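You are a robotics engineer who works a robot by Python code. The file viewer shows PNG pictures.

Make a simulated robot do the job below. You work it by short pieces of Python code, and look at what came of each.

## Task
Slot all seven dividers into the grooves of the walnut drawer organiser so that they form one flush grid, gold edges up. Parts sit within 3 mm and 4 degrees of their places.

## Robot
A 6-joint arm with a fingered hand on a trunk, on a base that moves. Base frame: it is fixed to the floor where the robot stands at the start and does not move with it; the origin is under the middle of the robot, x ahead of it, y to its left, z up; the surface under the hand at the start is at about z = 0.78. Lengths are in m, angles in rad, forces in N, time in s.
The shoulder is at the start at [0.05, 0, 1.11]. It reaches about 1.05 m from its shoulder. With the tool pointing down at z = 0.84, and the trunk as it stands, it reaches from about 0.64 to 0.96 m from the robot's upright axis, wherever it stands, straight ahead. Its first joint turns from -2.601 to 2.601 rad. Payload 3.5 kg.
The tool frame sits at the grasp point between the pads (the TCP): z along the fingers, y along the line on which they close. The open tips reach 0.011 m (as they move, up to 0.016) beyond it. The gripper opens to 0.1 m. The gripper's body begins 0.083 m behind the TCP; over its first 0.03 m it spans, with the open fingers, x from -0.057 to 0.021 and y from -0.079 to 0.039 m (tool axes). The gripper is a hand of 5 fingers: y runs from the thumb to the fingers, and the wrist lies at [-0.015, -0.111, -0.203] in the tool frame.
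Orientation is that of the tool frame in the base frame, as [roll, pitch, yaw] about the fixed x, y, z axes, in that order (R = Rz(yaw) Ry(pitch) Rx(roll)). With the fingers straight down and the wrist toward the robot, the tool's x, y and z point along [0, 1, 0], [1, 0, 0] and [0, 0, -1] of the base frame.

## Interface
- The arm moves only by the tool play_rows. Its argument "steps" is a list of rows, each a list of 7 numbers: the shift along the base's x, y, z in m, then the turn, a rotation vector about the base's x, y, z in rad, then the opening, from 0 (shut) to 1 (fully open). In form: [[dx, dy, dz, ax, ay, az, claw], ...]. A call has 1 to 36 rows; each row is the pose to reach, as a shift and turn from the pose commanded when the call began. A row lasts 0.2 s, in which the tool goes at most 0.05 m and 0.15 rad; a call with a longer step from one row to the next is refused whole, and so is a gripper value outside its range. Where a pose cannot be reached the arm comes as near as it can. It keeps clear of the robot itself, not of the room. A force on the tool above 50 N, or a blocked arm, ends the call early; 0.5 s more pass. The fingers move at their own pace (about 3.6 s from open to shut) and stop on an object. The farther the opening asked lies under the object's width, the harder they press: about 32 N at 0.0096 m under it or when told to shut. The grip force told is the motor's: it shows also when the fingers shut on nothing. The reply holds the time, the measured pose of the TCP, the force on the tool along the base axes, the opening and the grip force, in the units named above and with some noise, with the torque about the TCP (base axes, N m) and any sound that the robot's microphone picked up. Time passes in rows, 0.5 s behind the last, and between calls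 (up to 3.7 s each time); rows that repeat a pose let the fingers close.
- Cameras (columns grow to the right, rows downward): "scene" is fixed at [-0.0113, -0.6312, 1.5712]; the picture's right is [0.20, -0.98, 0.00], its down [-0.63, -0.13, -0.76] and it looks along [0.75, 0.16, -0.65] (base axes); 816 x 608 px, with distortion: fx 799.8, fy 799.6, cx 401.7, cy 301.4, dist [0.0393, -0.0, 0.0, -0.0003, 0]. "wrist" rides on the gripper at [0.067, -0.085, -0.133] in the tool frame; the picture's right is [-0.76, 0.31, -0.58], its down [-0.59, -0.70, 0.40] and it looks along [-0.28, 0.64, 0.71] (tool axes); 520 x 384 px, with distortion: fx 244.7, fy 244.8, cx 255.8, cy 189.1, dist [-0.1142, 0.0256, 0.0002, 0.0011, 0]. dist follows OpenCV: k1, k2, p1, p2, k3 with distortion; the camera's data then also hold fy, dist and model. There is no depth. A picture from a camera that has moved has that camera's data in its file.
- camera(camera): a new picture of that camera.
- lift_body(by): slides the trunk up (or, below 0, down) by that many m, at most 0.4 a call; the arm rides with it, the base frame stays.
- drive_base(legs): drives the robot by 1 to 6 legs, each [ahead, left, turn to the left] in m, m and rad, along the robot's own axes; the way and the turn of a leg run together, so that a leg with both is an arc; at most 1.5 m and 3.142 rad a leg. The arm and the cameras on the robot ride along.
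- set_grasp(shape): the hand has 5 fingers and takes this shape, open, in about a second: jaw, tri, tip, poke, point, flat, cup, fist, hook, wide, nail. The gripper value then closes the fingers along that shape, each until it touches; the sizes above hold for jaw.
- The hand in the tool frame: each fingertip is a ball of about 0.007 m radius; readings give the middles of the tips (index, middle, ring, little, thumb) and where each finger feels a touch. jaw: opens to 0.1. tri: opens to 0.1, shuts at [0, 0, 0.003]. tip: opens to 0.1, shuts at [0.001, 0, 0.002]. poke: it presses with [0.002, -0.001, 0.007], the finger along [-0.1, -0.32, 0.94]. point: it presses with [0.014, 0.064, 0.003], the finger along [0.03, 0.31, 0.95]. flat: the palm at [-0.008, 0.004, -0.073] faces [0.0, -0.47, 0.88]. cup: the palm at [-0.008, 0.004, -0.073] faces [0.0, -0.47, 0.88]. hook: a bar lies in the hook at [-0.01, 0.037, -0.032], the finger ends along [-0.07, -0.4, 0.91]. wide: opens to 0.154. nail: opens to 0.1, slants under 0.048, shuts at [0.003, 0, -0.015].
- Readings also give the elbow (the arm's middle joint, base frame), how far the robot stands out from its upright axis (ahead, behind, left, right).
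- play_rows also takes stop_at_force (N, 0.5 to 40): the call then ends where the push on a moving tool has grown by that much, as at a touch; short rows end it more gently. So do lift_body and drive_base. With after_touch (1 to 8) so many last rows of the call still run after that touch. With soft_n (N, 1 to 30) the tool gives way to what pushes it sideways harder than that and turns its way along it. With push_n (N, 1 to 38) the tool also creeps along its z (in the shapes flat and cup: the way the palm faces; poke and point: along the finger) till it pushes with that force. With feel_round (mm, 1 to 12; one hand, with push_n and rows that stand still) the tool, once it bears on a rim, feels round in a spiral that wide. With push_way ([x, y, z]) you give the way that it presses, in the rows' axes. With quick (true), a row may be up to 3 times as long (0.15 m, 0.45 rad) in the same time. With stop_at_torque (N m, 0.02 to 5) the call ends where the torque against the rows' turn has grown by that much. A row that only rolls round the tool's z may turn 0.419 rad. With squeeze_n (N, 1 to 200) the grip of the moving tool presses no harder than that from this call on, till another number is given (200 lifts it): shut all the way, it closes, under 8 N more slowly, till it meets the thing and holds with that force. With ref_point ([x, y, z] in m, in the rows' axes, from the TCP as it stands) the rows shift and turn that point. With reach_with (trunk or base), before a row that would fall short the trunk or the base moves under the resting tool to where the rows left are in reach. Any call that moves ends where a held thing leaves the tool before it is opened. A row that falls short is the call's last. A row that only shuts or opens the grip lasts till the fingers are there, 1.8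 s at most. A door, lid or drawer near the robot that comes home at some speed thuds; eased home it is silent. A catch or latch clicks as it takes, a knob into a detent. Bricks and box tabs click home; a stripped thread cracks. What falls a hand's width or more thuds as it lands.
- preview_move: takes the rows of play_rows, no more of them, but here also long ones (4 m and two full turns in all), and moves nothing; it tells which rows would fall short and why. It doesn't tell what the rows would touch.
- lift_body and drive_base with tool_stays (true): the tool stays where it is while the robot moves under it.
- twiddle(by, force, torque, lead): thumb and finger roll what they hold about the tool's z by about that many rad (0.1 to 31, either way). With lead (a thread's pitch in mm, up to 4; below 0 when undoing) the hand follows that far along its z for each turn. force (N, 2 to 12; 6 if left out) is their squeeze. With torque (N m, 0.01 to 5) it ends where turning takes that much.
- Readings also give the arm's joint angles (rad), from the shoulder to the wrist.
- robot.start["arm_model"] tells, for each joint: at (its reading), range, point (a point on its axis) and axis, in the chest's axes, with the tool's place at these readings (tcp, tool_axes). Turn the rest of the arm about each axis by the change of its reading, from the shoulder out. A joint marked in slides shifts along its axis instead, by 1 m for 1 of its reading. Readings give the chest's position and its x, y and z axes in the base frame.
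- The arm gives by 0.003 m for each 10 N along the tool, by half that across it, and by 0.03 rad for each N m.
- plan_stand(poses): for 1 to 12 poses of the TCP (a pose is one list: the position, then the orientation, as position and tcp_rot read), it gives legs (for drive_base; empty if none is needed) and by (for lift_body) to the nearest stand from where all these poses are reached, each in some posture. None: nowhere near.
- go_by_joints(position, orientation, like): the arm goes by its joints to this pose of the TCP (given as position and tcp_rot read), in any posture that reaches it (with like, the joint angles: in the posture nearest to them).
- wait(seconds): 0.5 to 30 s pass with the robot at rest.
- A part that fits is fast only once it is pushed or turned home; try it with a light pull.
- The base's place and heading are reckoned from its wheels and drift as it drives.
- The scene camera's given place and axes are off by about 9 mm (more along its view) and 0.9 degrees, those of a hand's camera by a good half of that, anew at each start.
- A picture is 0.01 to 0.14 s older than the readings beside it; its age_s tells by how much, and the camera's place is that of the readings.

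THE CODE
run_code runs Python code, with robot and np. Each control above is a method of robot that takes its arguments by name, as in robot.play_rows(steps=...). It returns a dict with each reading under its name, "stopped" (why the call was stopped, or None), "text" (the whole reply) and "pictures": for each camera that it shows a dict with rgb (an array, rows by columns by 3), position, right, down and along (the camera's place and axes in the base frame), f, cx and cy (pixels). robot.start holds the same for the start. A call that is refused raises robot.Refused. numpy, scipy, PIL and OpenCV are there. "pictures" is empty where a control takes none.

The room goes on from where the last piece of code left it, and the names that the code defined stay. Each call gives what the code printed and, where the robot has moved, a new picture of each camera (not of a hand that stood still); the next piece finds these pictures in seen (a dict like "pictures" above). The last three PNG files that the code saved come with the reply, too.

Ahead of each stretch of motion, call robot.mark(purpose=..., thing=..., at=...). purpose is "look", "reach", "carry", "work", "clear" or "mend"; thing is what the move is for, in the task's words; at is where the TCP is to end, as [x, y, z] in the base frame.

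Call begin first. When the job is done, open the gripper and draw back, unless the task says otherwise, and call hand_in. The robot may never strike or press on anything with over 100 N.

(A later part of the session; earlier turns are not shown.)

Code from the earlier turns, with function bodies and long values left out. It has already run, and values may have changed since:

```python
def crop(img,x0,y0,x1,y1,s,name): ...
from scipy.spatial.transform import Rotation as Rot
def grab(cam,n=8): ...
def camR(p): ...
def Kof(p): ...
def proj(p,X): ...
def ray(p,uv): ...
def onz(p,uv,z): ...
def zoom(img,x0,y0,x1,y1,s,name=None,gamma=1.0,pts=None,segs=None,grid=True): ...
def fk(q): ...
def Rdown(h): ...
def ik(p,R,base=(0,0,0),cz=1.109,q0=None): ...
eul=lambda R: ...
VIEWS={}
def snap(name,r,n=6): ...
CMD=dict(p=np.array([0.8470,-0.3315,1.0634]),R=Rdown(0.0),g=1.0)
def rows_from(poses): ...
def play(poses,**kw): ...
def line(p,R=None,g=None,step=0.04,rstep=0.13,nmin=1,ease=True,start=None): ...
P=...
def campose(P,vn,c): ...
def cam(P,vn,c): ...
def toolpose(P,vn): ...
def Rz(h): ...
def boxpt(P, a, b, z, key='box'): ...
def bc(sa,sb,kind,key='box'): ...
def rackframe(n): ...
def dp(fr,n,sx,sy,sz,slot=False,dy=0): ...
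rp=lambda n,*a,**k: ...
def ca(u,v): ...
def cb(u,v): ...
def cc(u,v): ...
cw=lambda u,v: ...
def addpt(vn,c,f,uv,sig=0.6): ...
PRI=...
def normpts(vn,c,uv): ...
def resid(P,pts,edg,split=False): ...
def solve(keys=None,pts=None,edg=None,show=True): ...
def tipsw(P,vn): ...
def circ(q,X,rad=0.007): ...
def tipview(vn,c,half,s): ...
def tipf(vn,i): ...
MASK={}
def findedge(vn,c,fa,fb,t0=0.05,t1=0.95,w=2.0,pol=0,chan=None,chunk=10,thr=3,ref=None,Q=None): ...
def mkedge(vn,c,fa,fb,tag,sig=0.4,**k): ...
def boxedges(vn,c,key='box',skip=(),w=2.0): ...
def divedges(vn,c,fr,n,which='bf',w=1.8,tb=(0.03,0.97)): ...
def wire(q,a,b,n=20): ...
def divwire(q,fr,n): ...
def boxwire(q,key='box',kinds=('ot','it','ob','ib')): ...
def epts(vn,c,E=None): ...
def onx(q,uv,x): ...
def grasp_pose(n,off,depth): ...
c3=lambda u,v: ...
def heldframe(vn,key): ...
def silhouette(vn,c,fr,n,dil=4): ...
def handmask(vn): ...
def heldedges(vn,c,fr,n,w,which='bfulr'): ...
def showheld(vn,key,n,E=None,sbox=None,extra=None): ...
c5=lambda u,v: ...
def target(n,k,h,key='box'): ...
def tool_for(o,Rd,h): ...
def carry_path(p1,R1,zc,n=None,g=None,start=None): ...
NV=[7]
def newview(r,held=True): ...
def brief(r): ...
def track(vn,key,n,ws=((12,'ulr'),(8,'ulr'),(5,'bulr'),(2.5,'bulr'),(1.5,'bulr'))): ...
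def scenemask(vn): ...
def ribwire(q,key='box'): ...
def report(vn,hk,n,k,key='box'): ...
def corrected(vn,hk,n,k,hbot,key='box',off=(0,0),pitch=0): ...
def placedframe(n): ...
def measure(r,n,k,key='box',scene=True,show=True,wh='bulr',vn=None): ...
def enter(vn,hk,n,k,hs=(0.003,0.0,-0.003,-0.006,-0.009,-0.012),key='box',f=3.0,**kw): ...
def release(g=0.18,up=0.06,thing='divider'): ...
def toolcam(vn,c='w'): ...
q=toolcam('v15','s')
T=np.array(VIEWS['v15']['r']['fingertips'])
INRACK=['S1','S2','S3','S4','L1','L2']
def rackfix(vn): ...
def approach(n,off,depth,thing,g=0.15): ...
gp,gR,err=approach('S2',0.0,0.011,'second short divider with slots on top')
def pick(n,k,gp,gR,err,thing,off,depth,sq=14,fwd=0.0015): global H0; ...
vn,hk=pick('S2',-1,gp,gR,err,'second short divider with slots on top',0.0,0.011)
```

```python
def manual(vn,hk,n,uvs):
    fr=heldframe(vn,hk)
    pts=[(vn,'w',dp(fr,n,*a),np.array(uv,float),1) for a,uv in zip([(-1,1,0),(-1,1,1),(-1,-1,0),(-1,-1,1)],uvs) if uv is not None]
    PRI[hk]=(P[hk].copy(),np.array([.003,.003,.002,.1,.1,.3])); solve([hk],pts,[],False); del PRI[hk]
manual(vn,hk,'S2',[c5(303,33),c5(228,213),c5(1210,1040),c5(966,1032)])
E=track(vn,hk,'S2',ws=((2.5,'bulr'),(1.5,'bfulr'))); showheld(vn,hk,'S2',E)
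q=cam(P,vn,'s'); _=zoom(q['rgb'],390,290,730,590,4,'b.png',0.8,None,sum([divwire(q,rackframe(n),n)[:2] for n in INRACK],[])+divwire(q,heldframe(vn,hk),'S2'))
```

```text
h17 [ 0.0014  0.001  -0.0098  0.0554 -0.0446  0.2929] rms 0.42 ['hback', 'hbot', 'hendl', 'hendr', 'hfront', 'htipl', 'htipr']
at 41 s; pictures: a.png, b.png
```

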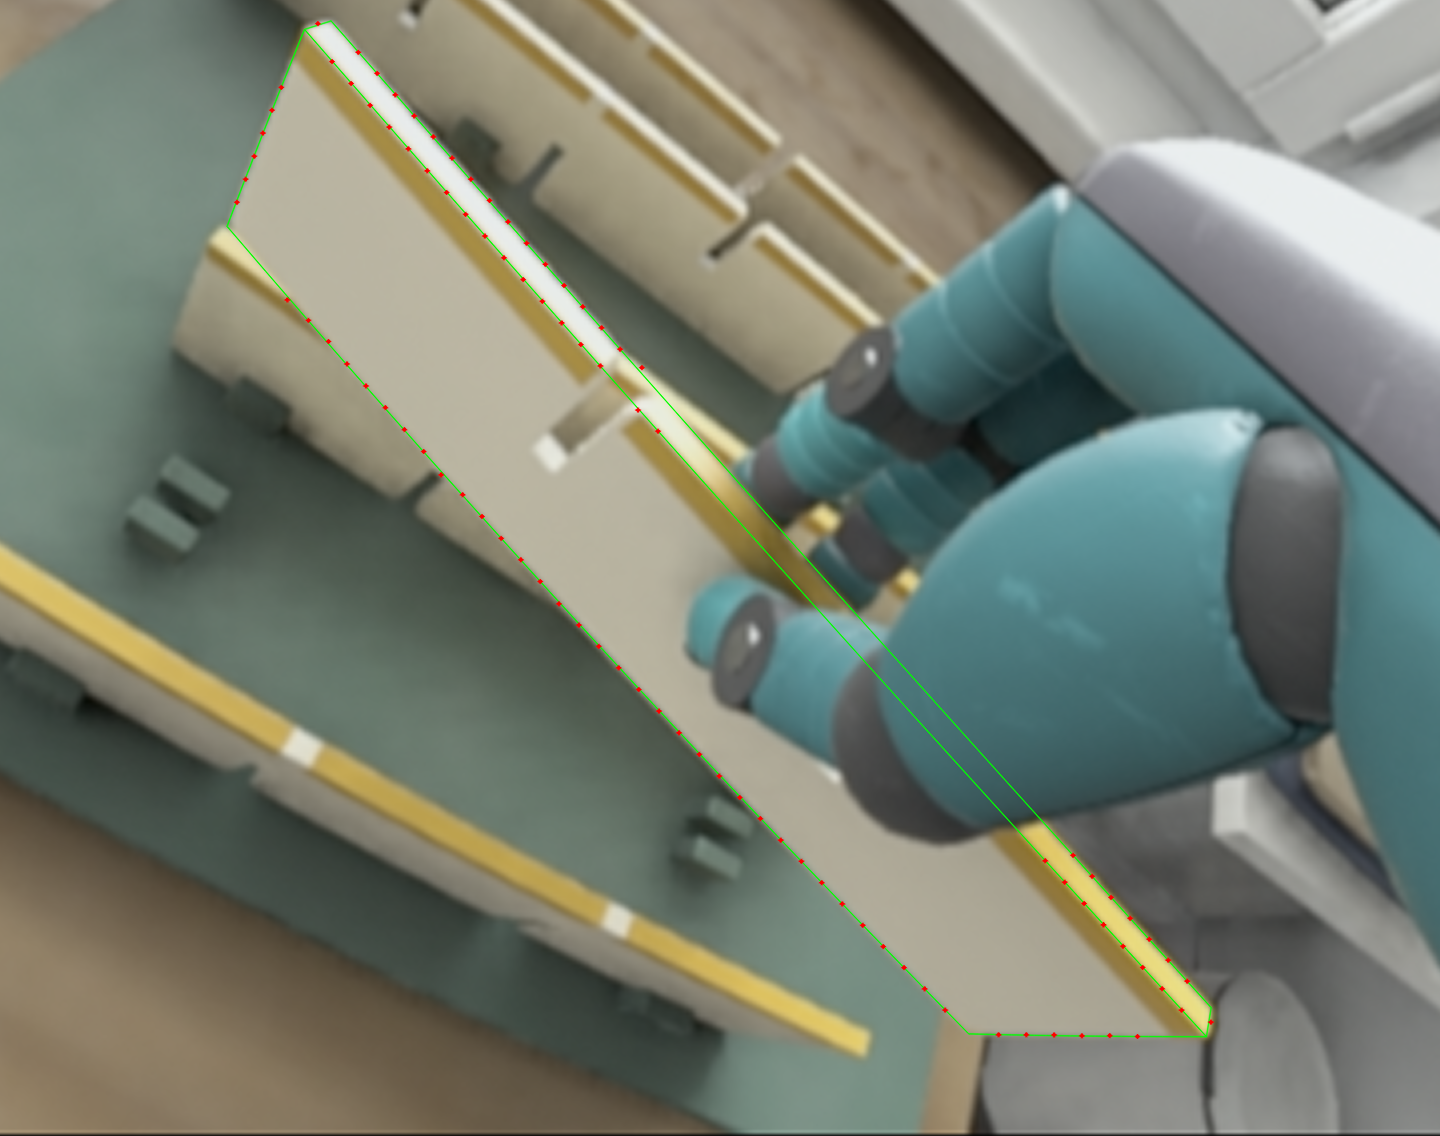

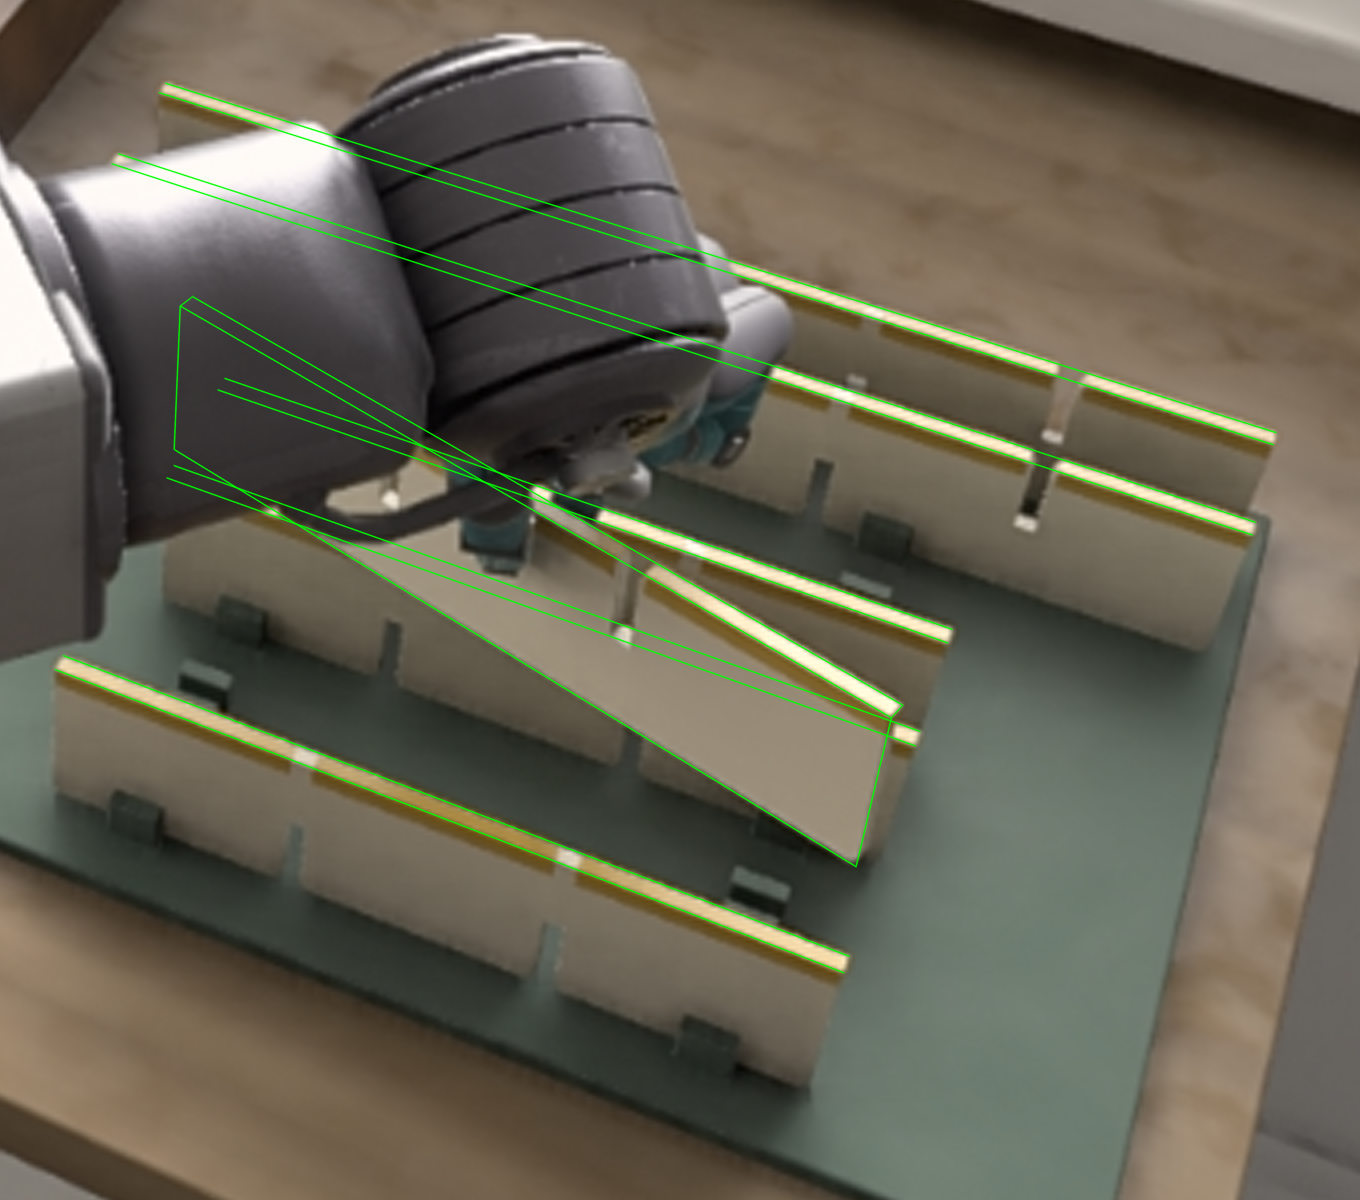

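```python
def carry(n,k,h,hb_=0.014,zc=0.92,bias=np.array([0.0005,-0.0017,-0.0013])):
    tp,tR=tool_for(*target(n,k,P['ddim'][2]+hb_),h); ps=carry_path(tp-bias,tR,zc)
    pv=robot.preview_move(steps=rows_from(ps))['text']; assert pv.startswith('every row'),pv
    r=play(ps); brief(r); return r
r=carry('S2',-1,P[hk]); vn,hk=measure(r,'S2',-1)
```

```text
{'time_s': 45.6, 'stopped': None, 'position': [0.8626, -0.3304, 0.9049], 'tcp_rot': [3.077, -0.035, 0.024], 'ft_force': [0.4, 0.0, -0.8], 'torque': [0.01, 0.01, 0.04], 'finger_gap': 0.0031, 'gripper_force': 13.7, 'fingertips': [[0.008, 0.0092, 0.0031], [-0.007, 0.0056, 0.0022], [-0.0226, -0.0203, -0.0545], [-0.0324, -0.0178, -0.0624], [0.0023, -0.0073, 0.0028]], 'touch': [[0.0095, 0.0054, 0.0032], [-0.0057, 0.0011, 0.0034], None, None, [0.0001, -0.0032, 0.0023]]}
v18 tool [ 0.8639 -0.3315  0.9033] [ 3.0784 -0.0356  0.0245] cmd [ 0.863  -0.3289  0.905 ] [ 3.0805 -0.0359  0.0216]
h18 [ 0.0018 -0.0001 -0.0095  0.0269  0.0108  0.2497] rms 0.25 ['hback', 'hbot', 'hendl', 'hendr', 'htipl', 'htipr']
d [-0.0002  0.0005  0.0004 -0.0016 -0.0004 -0.0001] h [ 0.002  -0.     -0.0095  0.0273  0.0091  0.2508] rms [np.float64(0.83), np.float64(0.26), np.float64(0.33)]
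true-cmd [ 0.6 -2.3 -1.2] [-0.0037 -0.0001  0.0027]
+end bottom (across,along,height) mm [-4.6  3.5 20.2]  top [-5.9  0.3 75.8]
-end bottom (across,along,height) mm [5.9 4.1 7.4]  top [ 4.6  0.9 63. ]
at 46 s; pictures: scene, wrist, a.png, b.png
```

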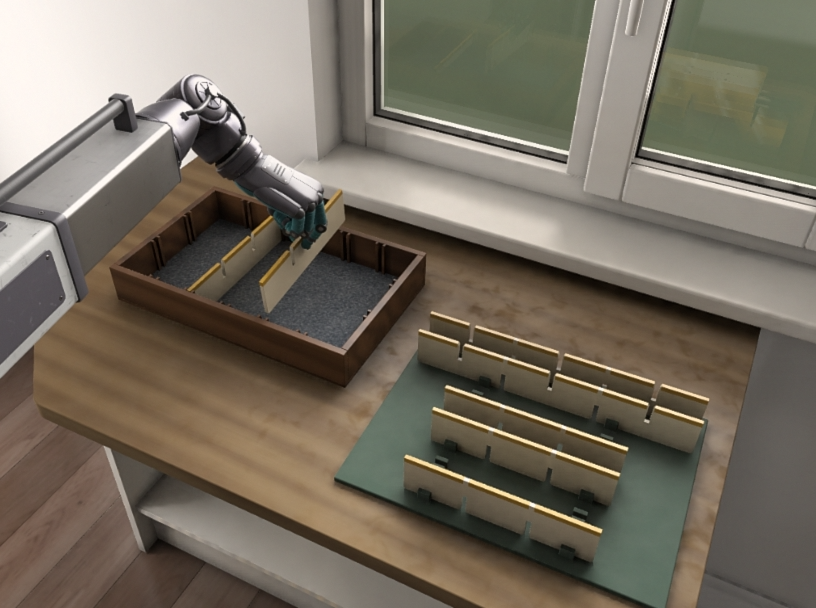

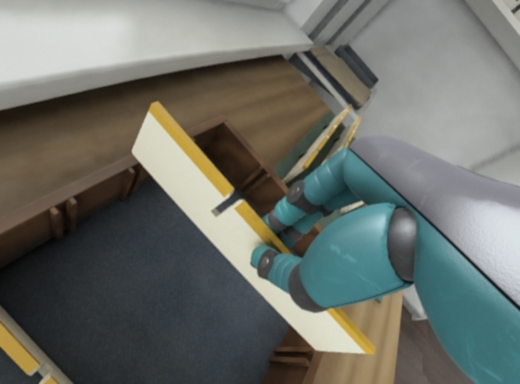

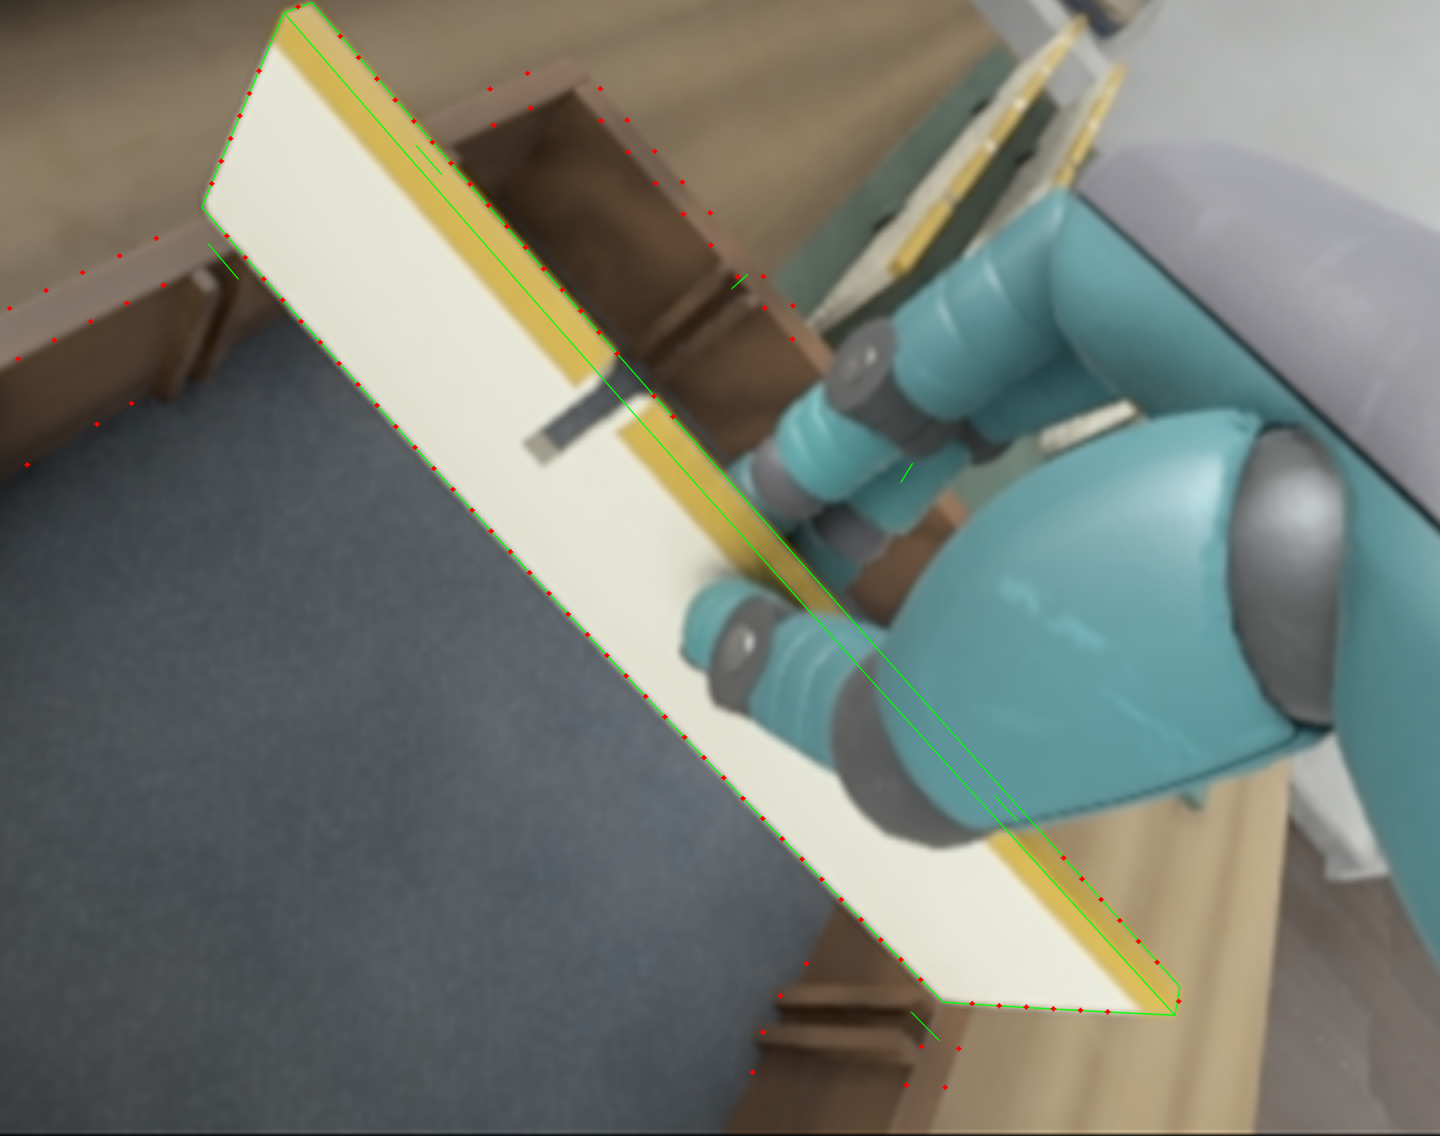

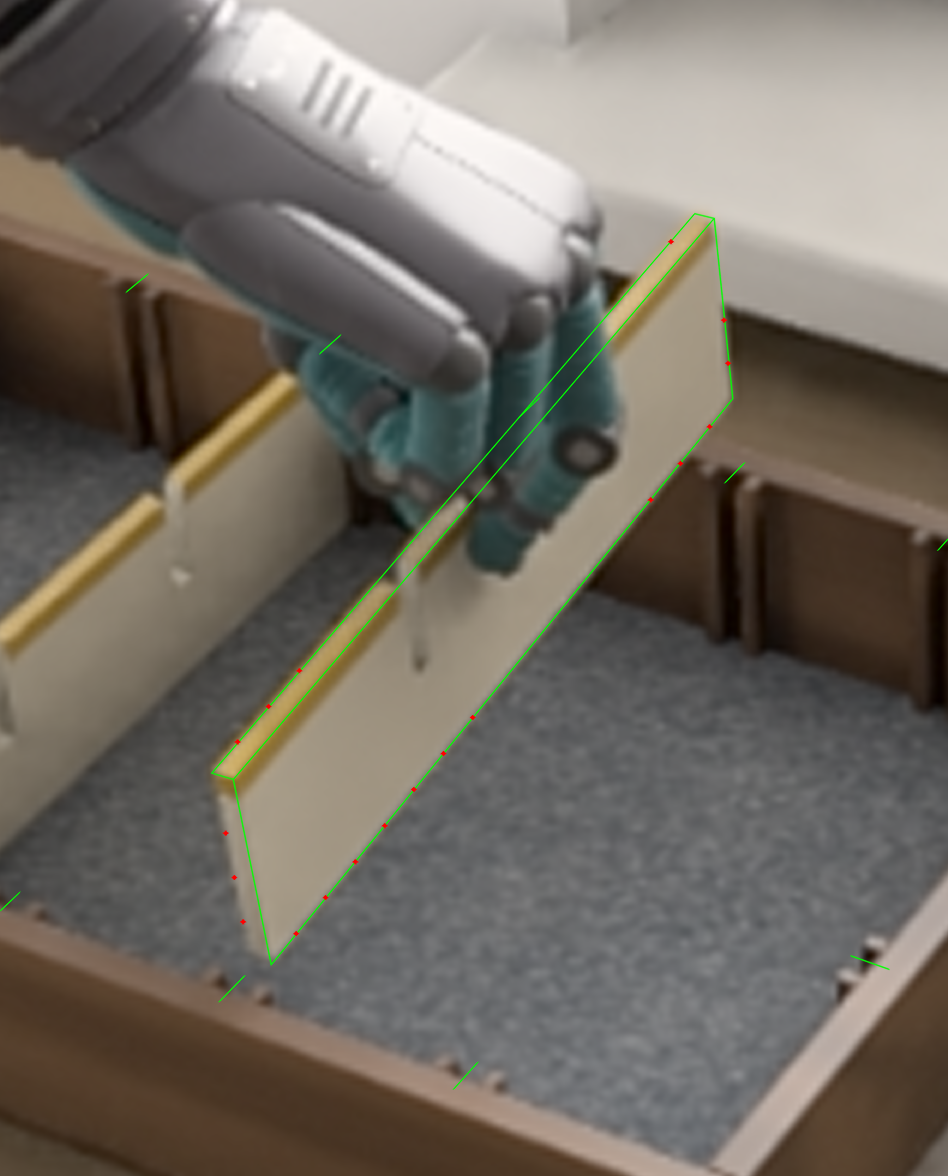

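```python
def align(vn,hk,n,k,h=0.004,nmin=4,**kw):
    tp,tR=corrected(vn,hk,n,k,h,**kw); r=play(line(tp,tR,nmin=nmin)); brief(r); return r
r=align(vn,hk,'S2',-1); vn,hk=measure(r,'S2',-1)
```

```text
{'time_s': 46.8, 'stopped': None, 'position': [0.8625, -0.3307, 0.8939], 'tcp_rot': [3.113, 0.011, -0.026], 'ft_force': [0.4, 0.2, 0.0], 'torque': [0.01, -0.01, 0.01], 'finger_gap': 0.0031, 'gripper_force': 13.7, 'fingertips': [[0.0075, 0.0104, 0.0034], [-0.0088, 0.0052, 0.0039], [-0.0226, -0.0203, -0.0545], [-0.0324, -0.0178, -0.0624], [-0.0014, -0.0064, 0.0033]], 'touch': [[0.0082, 0.0045, 0.0025], [-0.007, 0.0029, 0.0035], None, None, [-0.0027, -0.002, 0.0026]]}
v19 tool [ 0.8618 -0.3313  0.8936] [ 3.1144  0.0099 -0.0253] cmd [ 0.8618 -0.329   0.8954] [ 3.1193  0.0125 -0.0247]
h19 [ 0.0002  0.0004 -0.0094  0.0657  0.0311  0.1699] rms 0.28 ['hback', 'hbot', 'hendl', 'hendr', 'htipl', 'htipr']
d [-0.      0.0004 -0.0002 -0.0007 -0.0017  0.0006] h [ 0.0004  0.0005 -0.0094  0.0665  0.0292  0.1711] rms [np.float64(0.72), np.float64(0.29), np.float64(0.4)]
true-cmd [ 0.2 -2.1 -1.9] [-0.0057 -0.0042  0.0001]
+end bottom (across,along,height) mm [-10.   -1.3   5.5]  top [-7.7 -2.3 61.2]
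-end bottom (across,along,height) mm [ 7.3 -0.6  1. ]  top [ 9.6 -1.5 56.6]
at 47 s; pictures: scene, wrist, a.png, b.png
```

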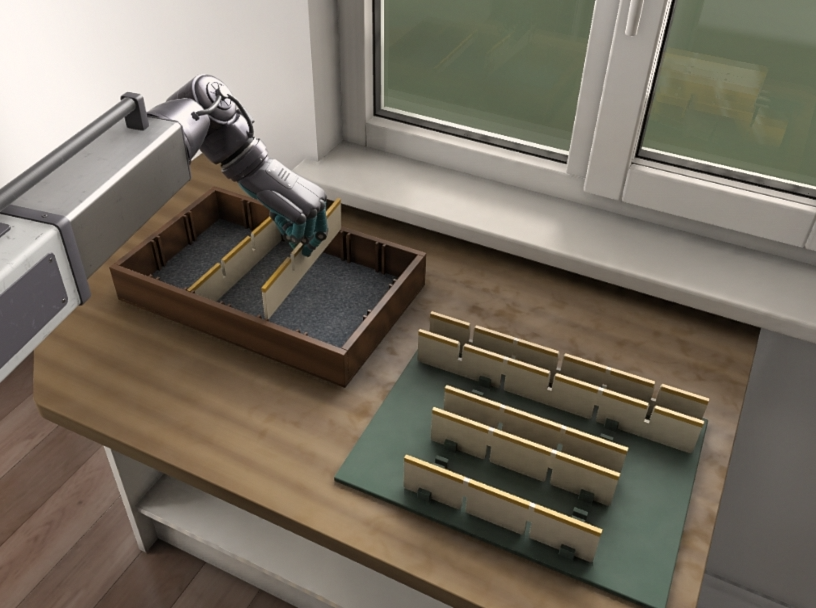

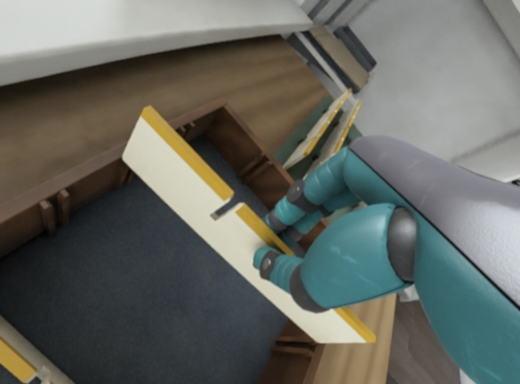

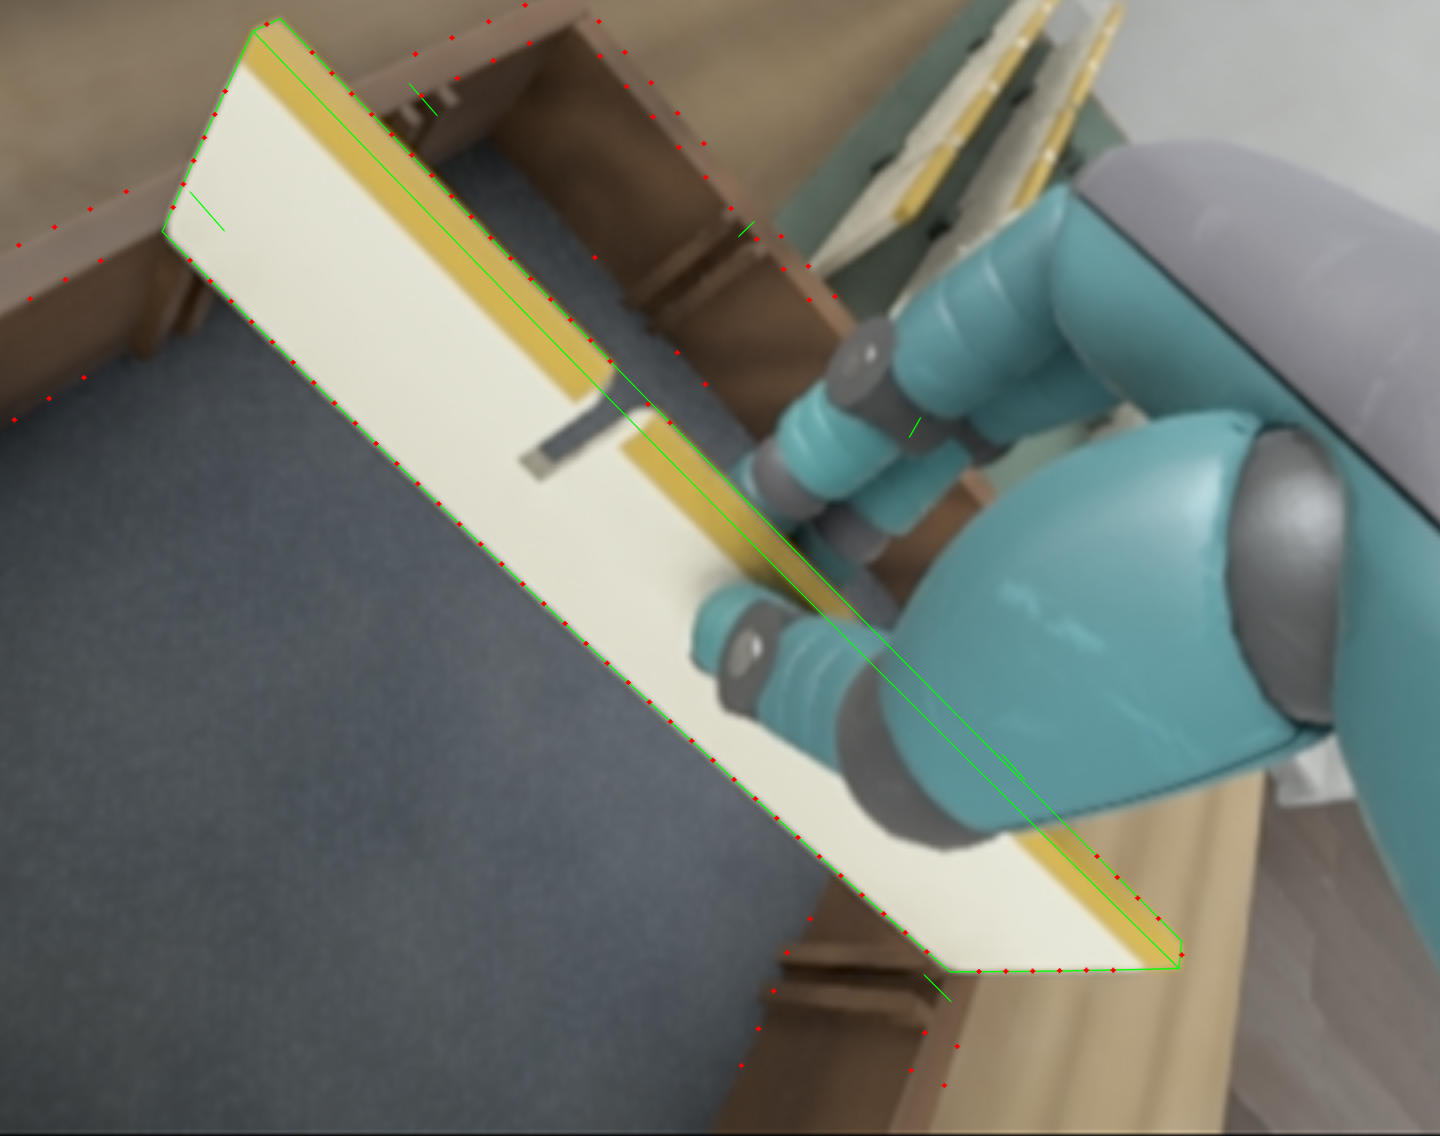

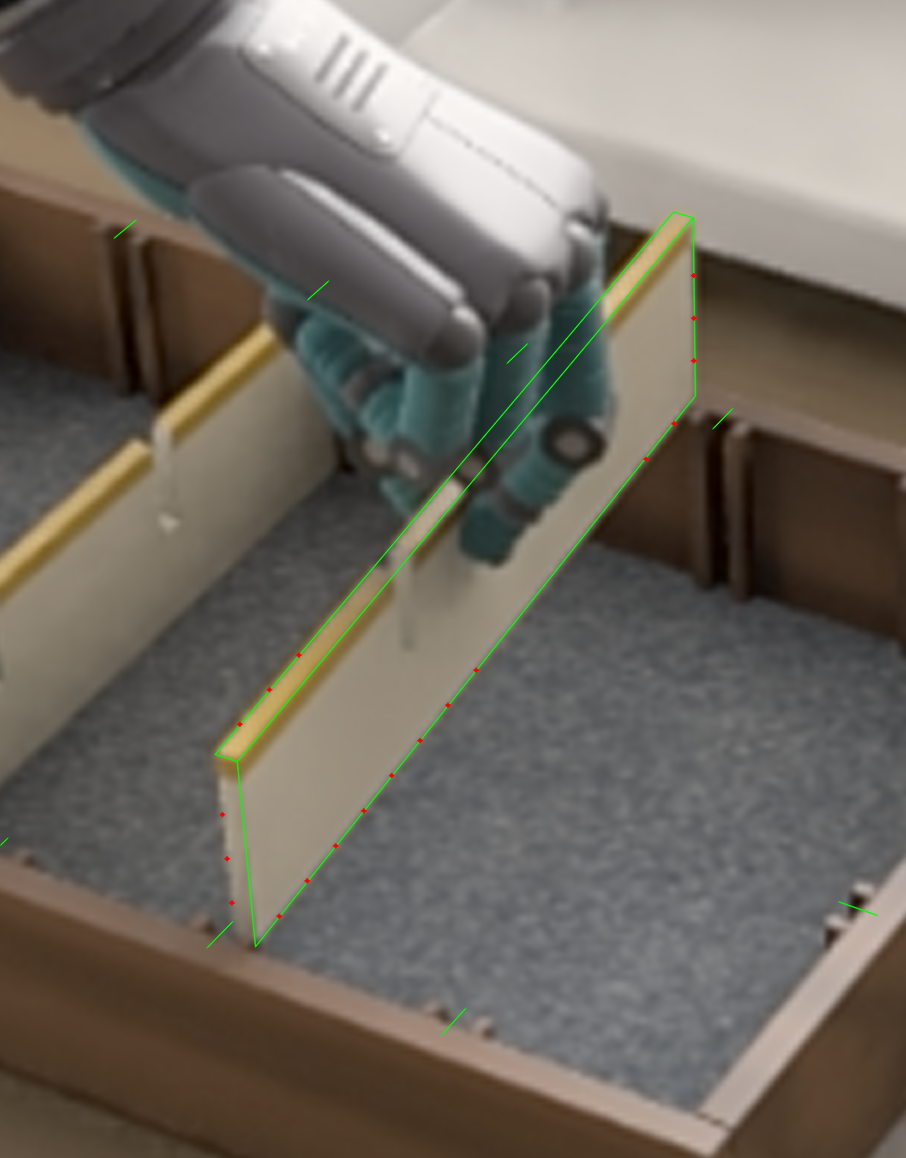

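```python
def settle(n,need=2,maxn=10,dt=1.0):
    ok=0
    for i in range(maxn):
        r=robot.wait(seconds=dt); NV[0]+=1; j=NV[0]; vn='v%d'%j; hk='h%d'%j; snap(vn,r,4); P['d'+vn]=np.zeros(6); h0=P['h%d'%(j-1)]; P[hk]=h0.copy()
        print(r['time_s'],r['gripper_force'],[r['fingertips'][a] for a in (0,1,2,4)]); track(vn,hk,n)
        ok=ok+1 if np.abs(P[hk]-h0)[4:].max()<0.006 else 0
        if ok>=need: break
    return r,vn,hk
r,vn,hk=settle('S2',need=3,maxn=8)
```

```text
47.8 13.7 [[0.0086, 0.0096, 0.0025], [-0.0107, 0.0067, 0.0043], [-0.0226, -0.0203, -0.0545], [-0.0011, -0.0062, 0.0029]]
h20 [-0.0007  0.0007 -0.0096  0.0792 -0.0168  0.1821] rms 0.25 ['hback', 'hbot', 'hendl', 'hendr', 'htipl', 'htipr']
48.8 14.2 [[0.0086, 0.0096, 0.0025], [-0.0107, 0.0067, 0.0043], [-0.0226, -0.0203, -0.0545], [-0.0011, -0.0062, 0.0029]]
h21 [-0.0007  0.0007 -0.0096  0.0791 -0.0166  0.182 ] rms 0.26 ['hback', 'hbot', 'hendl', 'hendr', 'htipl', 'htipr']
49.8 14.2 [[0.0081, 0.0094, 0.0027], [-0.0106, 0.0041, 0.0038], [-0.0226, -0.0203, -0.0545], [-0.001, -0.0079, 0.0033]]
h22 [-0.0004 -0.0011 -0.0093 -0.0001 -0.021   0.1996] rms 0.29 ['hback', 'hbot', 'hendl', 'hendr', 'htipl', 'htipr']
50.8 13.9 [[0.0065, 0.0072, 0.0016], [-0.0096, 0.006, 0.0041], [-0.0226, -0.0203, -0.0545], [-0.0029, -0.007, 0.0035]]
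h23 [-0.0008 -0.0012 -0.0089  0.0169 -0.0097  0.0989] rms 0.32 ['hback', 'hbot', 'hendl', 'hendr', 'htipl', 'htipr']
51.8 13.9 [[0.0065, 0.0072, 0.0016], [-0.0096, 0.006, 0.0041], [-0.0226, -0.0203, -0.0545], [-0.0029, -0.007, 0.0035]]
h24 [-0.0008 -0.0012 -0.0089  0.0168 -0.0098  0.0998] rms 0.31 ['hback', 'hbot', 'hendl', 'hendr', 'htipl', 'htipr']
52.8 13.7 [[0.0065, 0.0072, 0.0016], [-0.0096, 0.006, 0.0041], [-0.0226, -0.0203, -0.0545], [-0.0029, -0.007, 0.0035]]
h25 [-0.0007 -0.0011 -0.0089  0.0179 -0.0099  0.1038] rms 0.37 ['hback', 'hbot', 'hendl', 'hendr', 'htipl', 'htipr']
53.8 14.1 [[0.0065, 0.0072, 0.0016], [-0.0096, 0.006, 0.0041], [-0.0226, -0.0203, -0.0545], [-0.0014, -0.0074, 0.0028]]
h26 [-0.0005 -0.0008 -0.0087  0.0173 -0.01    0.117 ] rms 0.44 ['hback', 'hbot', 'hendl', 'hendr', 'htipl', 'htipr']
54.8 13.4 [[0.0065, 0.0072, 0.0016], [-0.0096, 0.006, 0.0041], [-0.0226, -0.0203, -0.0545], [-0.0014, -0.0074, 0.0028]]
h27 [-0.0005 -0.0009 -0.0087  0.0174 -0.0099  0.117 ] rms 0.44 ['hback', 'hbot', 'hendl', 'hendr', 'htipl', 'htipr']
at 55 s; pictures: scene, wrist
```

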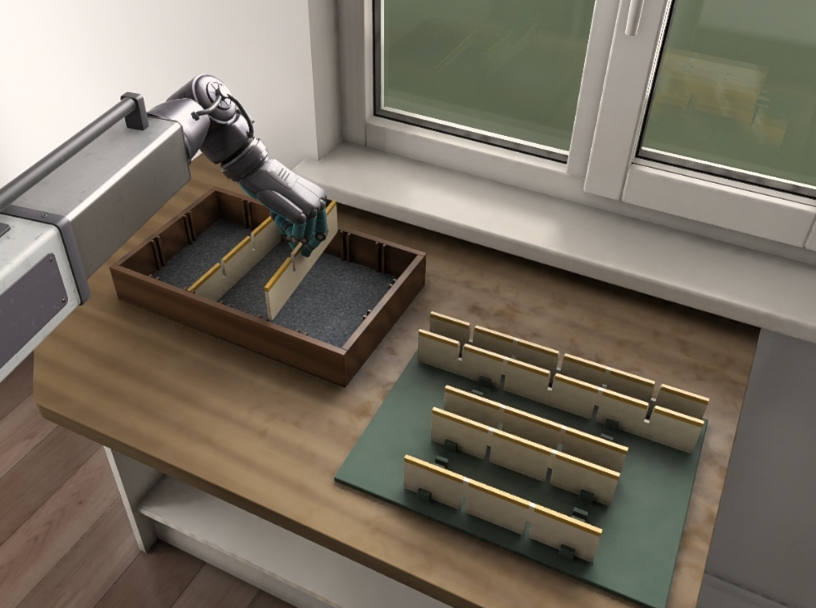

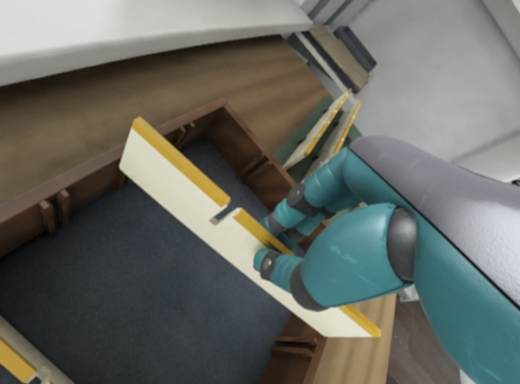

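```python
def errs(vn,hk,n,k,key='box'):
    o,R=heldframe(vn,hk)(P); ot,Rt=target(n,k,0,key); hl=P['ddim'][0 if n[0]=='S' else 1]; H=P['ddim'][2]
    return np.array([Rt.T@(o+R@[0,sy*hl,-H]-ot)-[0,sy*hl,0] for sy in (1,-1)])
vn,hk=measure(r,'S2',-1,vn=vn,show=False)
r=align(vn,hk,'S2',-1); vn,hk=measure(r,'S2',-1)
e=errs(vn,hk,'S2',-1)
if np.abs(e[:,:2]).max()<0.003 and e[:,2].min()>0.0015:
    r=enter(vn,hk,'S2',-1,f=2.5); vn,hk=measure(r,'S2',-1)
```

```text
h27 [-0.0005 -0.0008 -0.0087  0.0174 -0.0099  0.117 ] rms 0.43 ['hback', 'hbot', 'hendl', 'hendr', 'htipl', 'htipr']
d [-0.0001  0.0004 -0.0002 -0.0007 -0.0021  0.0007] h [-0.0005 -0.0009 -0.0087  0.0171 -0.0102  0.117 ] rms [np.float64(0.74), np.float64(0.44), np.float64(0.37)]
true-cmd [ 0.2 -2.2 -1.9] [-0.0059 -0.0047  0.0005]
+end bottom (across,along,height) mm [-14.1  -4.8   0.8]  top [-14.9  -4.1  56.5]
-end bottom (across,along,height) mm [15.4 -2.9  4.3]  top [14.6 -2.1 60. ]
{'time_s': 56.1, 'stopped': None, 'position': [0.8663, -0.3308, 0.8961], 'tcp_rot': [3.132, -0.002, -0.161], 'ft_force': [0.1, 0.7, -0.2], 'torque': [-0.01, -0.02, 0.02], 'finger_gap': 0.0004, 'gripper_force': 13.7, 'fingertips': [[0.0081, 0.009, 0.0034], [-0.0087, 0.0058, 0.0042], [-0.0226, -0.0203, -0.0545], [-0.0324, -0.0178, -0.0624], [0.0, -0.0081, 0.0022]], 'touch': [[0.0085, 0.0038, 0.0031], [-0.0095, 0.0009, 0.0036], None, None, [-0.0006, -0.0032, 0.0026]]}
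v28 tool [ 0.8661 -0.3299  0.895 ] [ 3.1309 -0.0029 -0.1589] cmd [ 0.8648 -0.3299  0.8968] [ 3.1298 -0.0043 -0.1559]
h28 [ 0.0003 -0.0006 -0.0089  0.0144 -0.0292  0.1937] rms 0.25 ['hback', 'hbot', 'hendl', 'hendr', 'htipl', 'htipr']
d [-0.0009 -0.0013  0.0003 -0.0005 -0.0015  0.0003] h [ 0.0007 -0.0003 -0.0087  0.0158 -0.0336  0.1968] rms [np.float64(0.96), np.float64(0.29), np.float64(0.26)]
true-cmd [ 0.6 -1.4 -1.6] [ 0.0008 -0.0004 -0.0027]
+end bottom (across,along,height) mm [ 8.7 -0.5  1.1]  top [ 8.9  1.  56.8]
-end bottom (across,along,height) mm [-10.1   0.4   7.5]  top [-9.8  1.9 63.2]
at 56 s; pictures: scene, wrist, a.png, b.png
```

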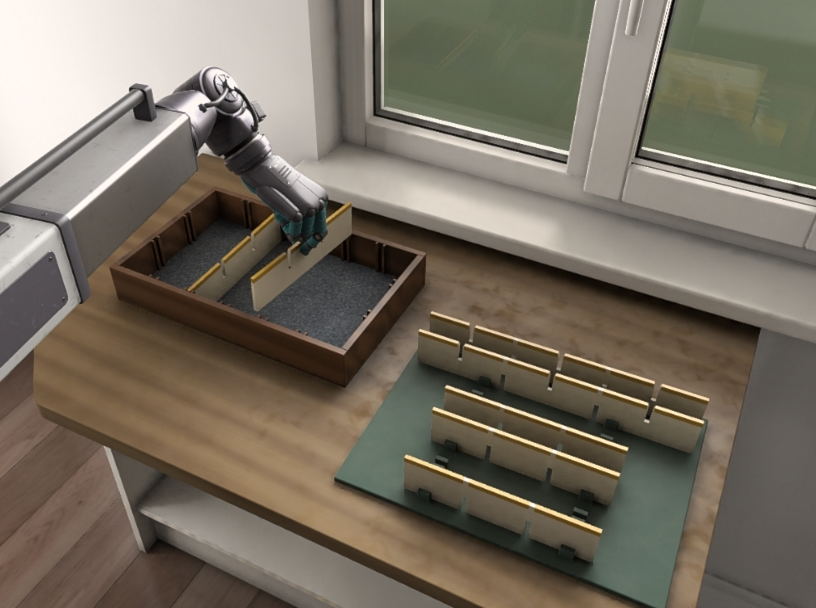

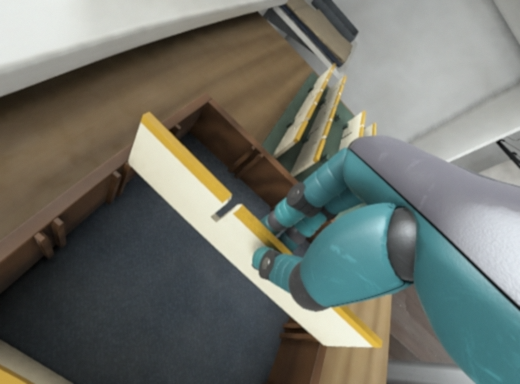

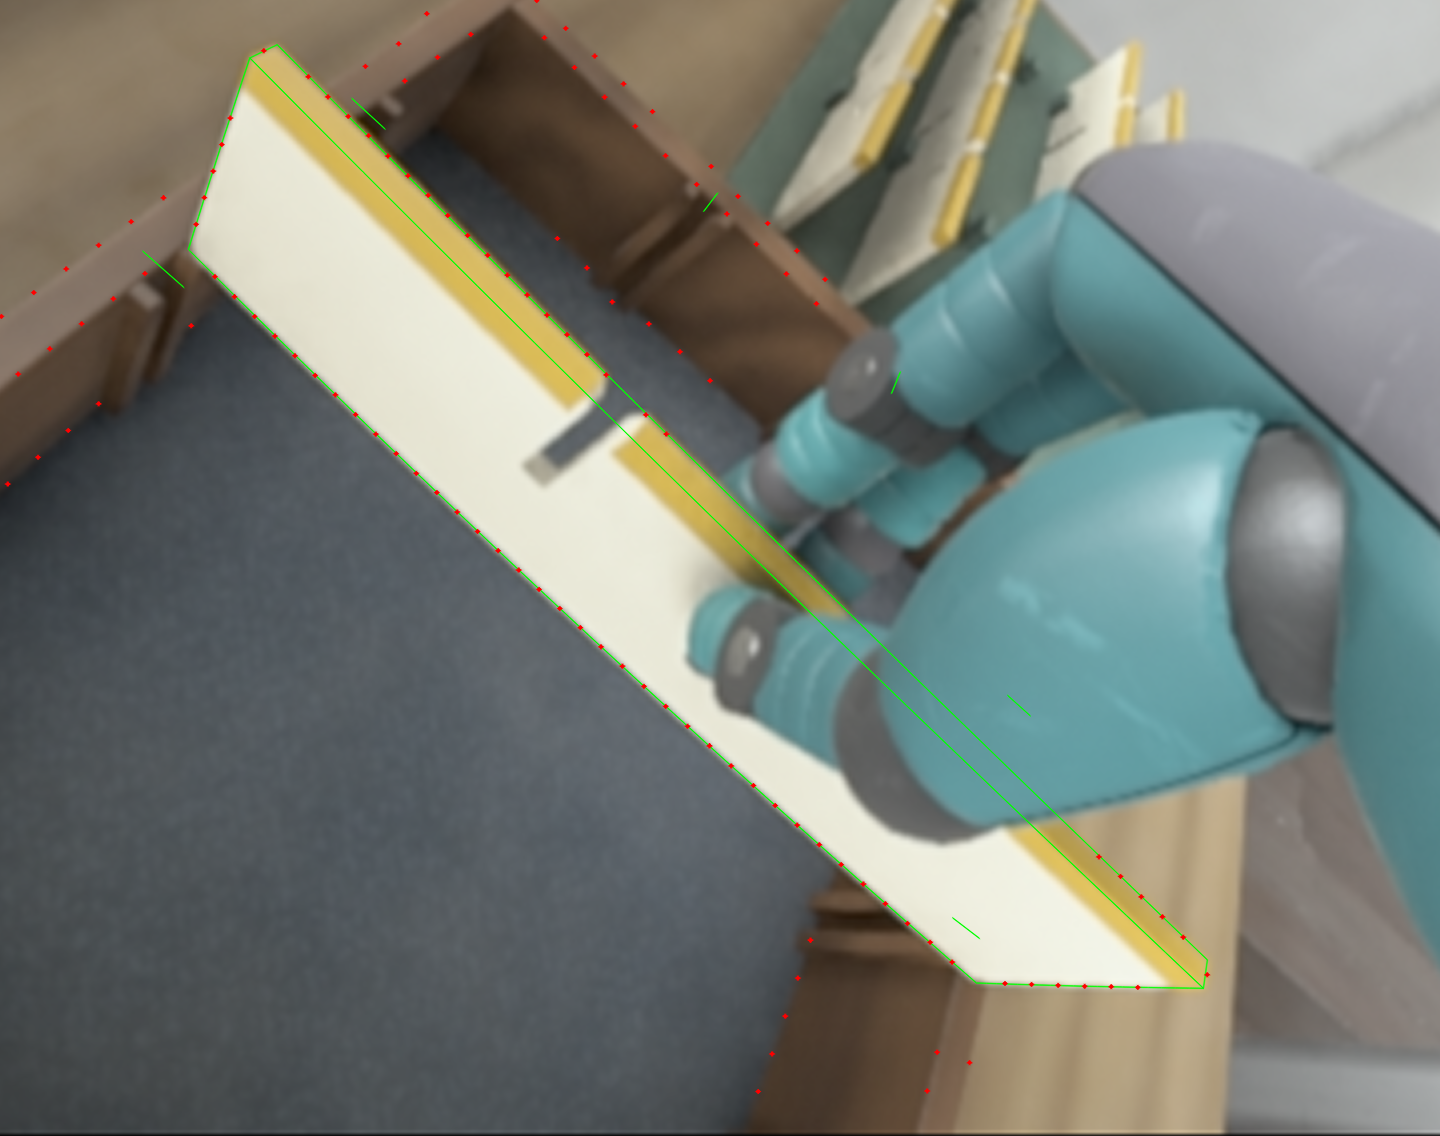

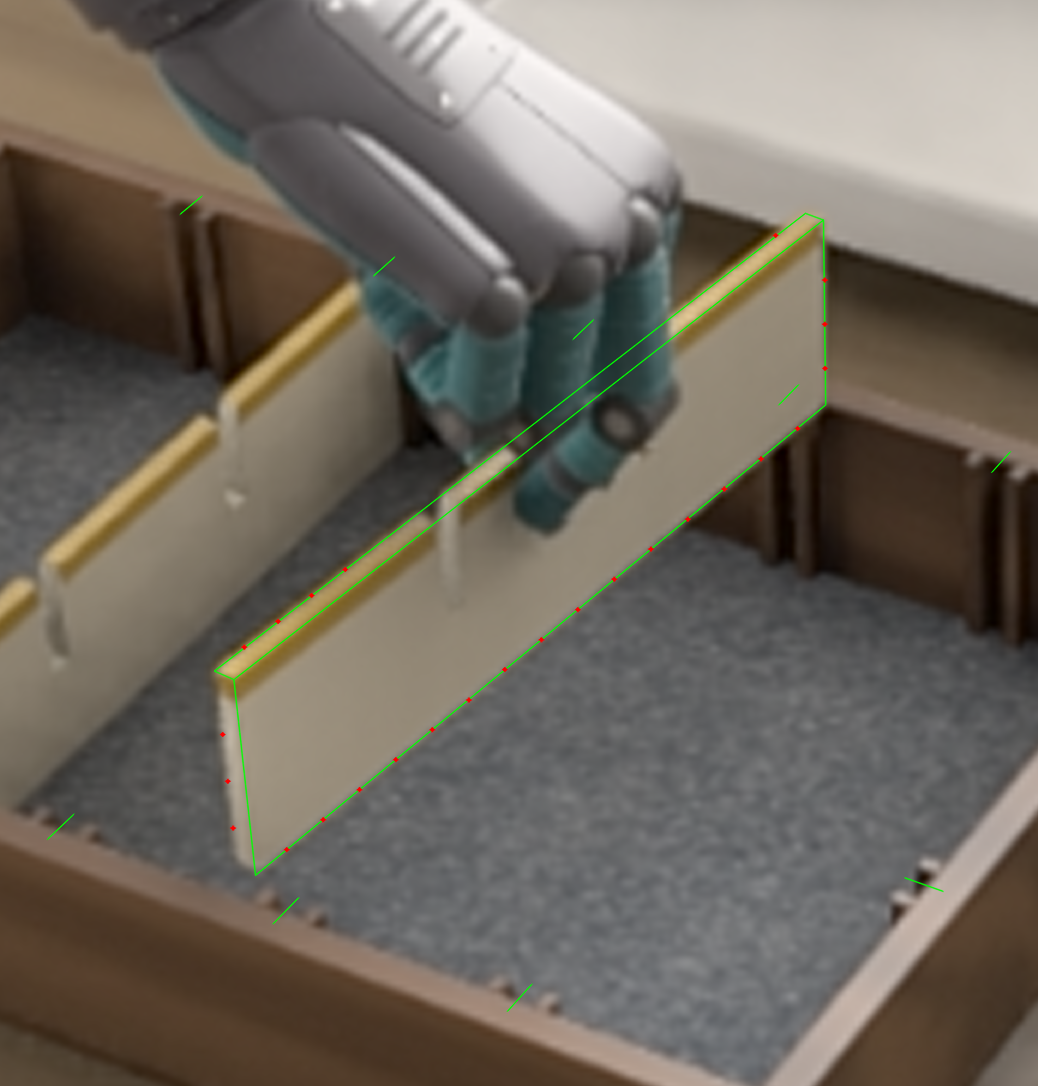

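```python
def endpose(vn,hk,n,k,hp,hm,along=0.0,across=0.0,key='box'):
    hl=P['ddim'][0 if n[0]=='S' else 1]
    return corrected(vn,hk,n,k,(hp+hm)/2,key,off=(across,along),pitch=(hp-hm)/(2*hl))+(0.0,)
ps=[endpose(vn,hk,'S2',-1,hp,hm,-0.0012) for hp,hm in ((.003,.009),(.0015,.008),(-.003,.007),(-.007,.005))]
r=play(ps); brief(r); vn,hk=measure(r,'S2',-1)
```

```text
{'time_s': 57.3, 'stopped': None, 'position': [0.8656, -0.3318, 0.8905], 'tcp_rot': [3.134, 0.017, -0.07], 'ft_force': [-0.1, -0.1, -0.7], 'torque': [0.0, 0.0, 0.01], 'finger_gap': 0.0007, 'gripper_force': 14.2, 'fingertips': [[0.0075, 0.0088, 0.0026], [-0.0087, 0.0058, 0.0042], [-0.0226, -0.0203, -0.0545], [-0.0324, -0.0178, -0.0624], [0.0, -0.0081, 0.0022]], 'touch': [[0.0082, 0.004, 0.0025], [-0.009, 0.001, 0.0043], None, None, [-0.0013, -0.0029, 0.0033]]}
v29 tool [ 0.8667 -0.3337  0.89  ] [ 3.1358  0.0164 -0.0712] cmd [ 0.8648 -0.3304  0.8915] [ 3.1321  0.0204 -0.0727]
h29 [ 0.0002 -0.0005 -0.009   0.0214 -0.031   0.1888] rms 0.29 ['hback', 'hbot', 'hendl', 'hendr', 'htipl', 'htipr']
d [-0.0016  0.0008 -0.0003 -0.0014 -0.0015 -0.0008] h [ 0.0004 -0.0005 -0.009   0.0214 -0.0325  0.1895] rms [np.float64(0.74), np.float64(0.3), np.float64(0.5)]
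true-cmd [ 0.5 -2.6 -1.8] [ 0.002  -0.0057  0.0007]
+end bottom (across,along,height) mm [-0.6 -1.2 -6.2]  top [-0.1  1.4 49.4]
-end bottom (across,along,height) mm [ 1.9 -1.   4.5]  top [ 2.4  1.7 60.2]
at 57 s; pictures: scene, wrist, a.png, b.png
```

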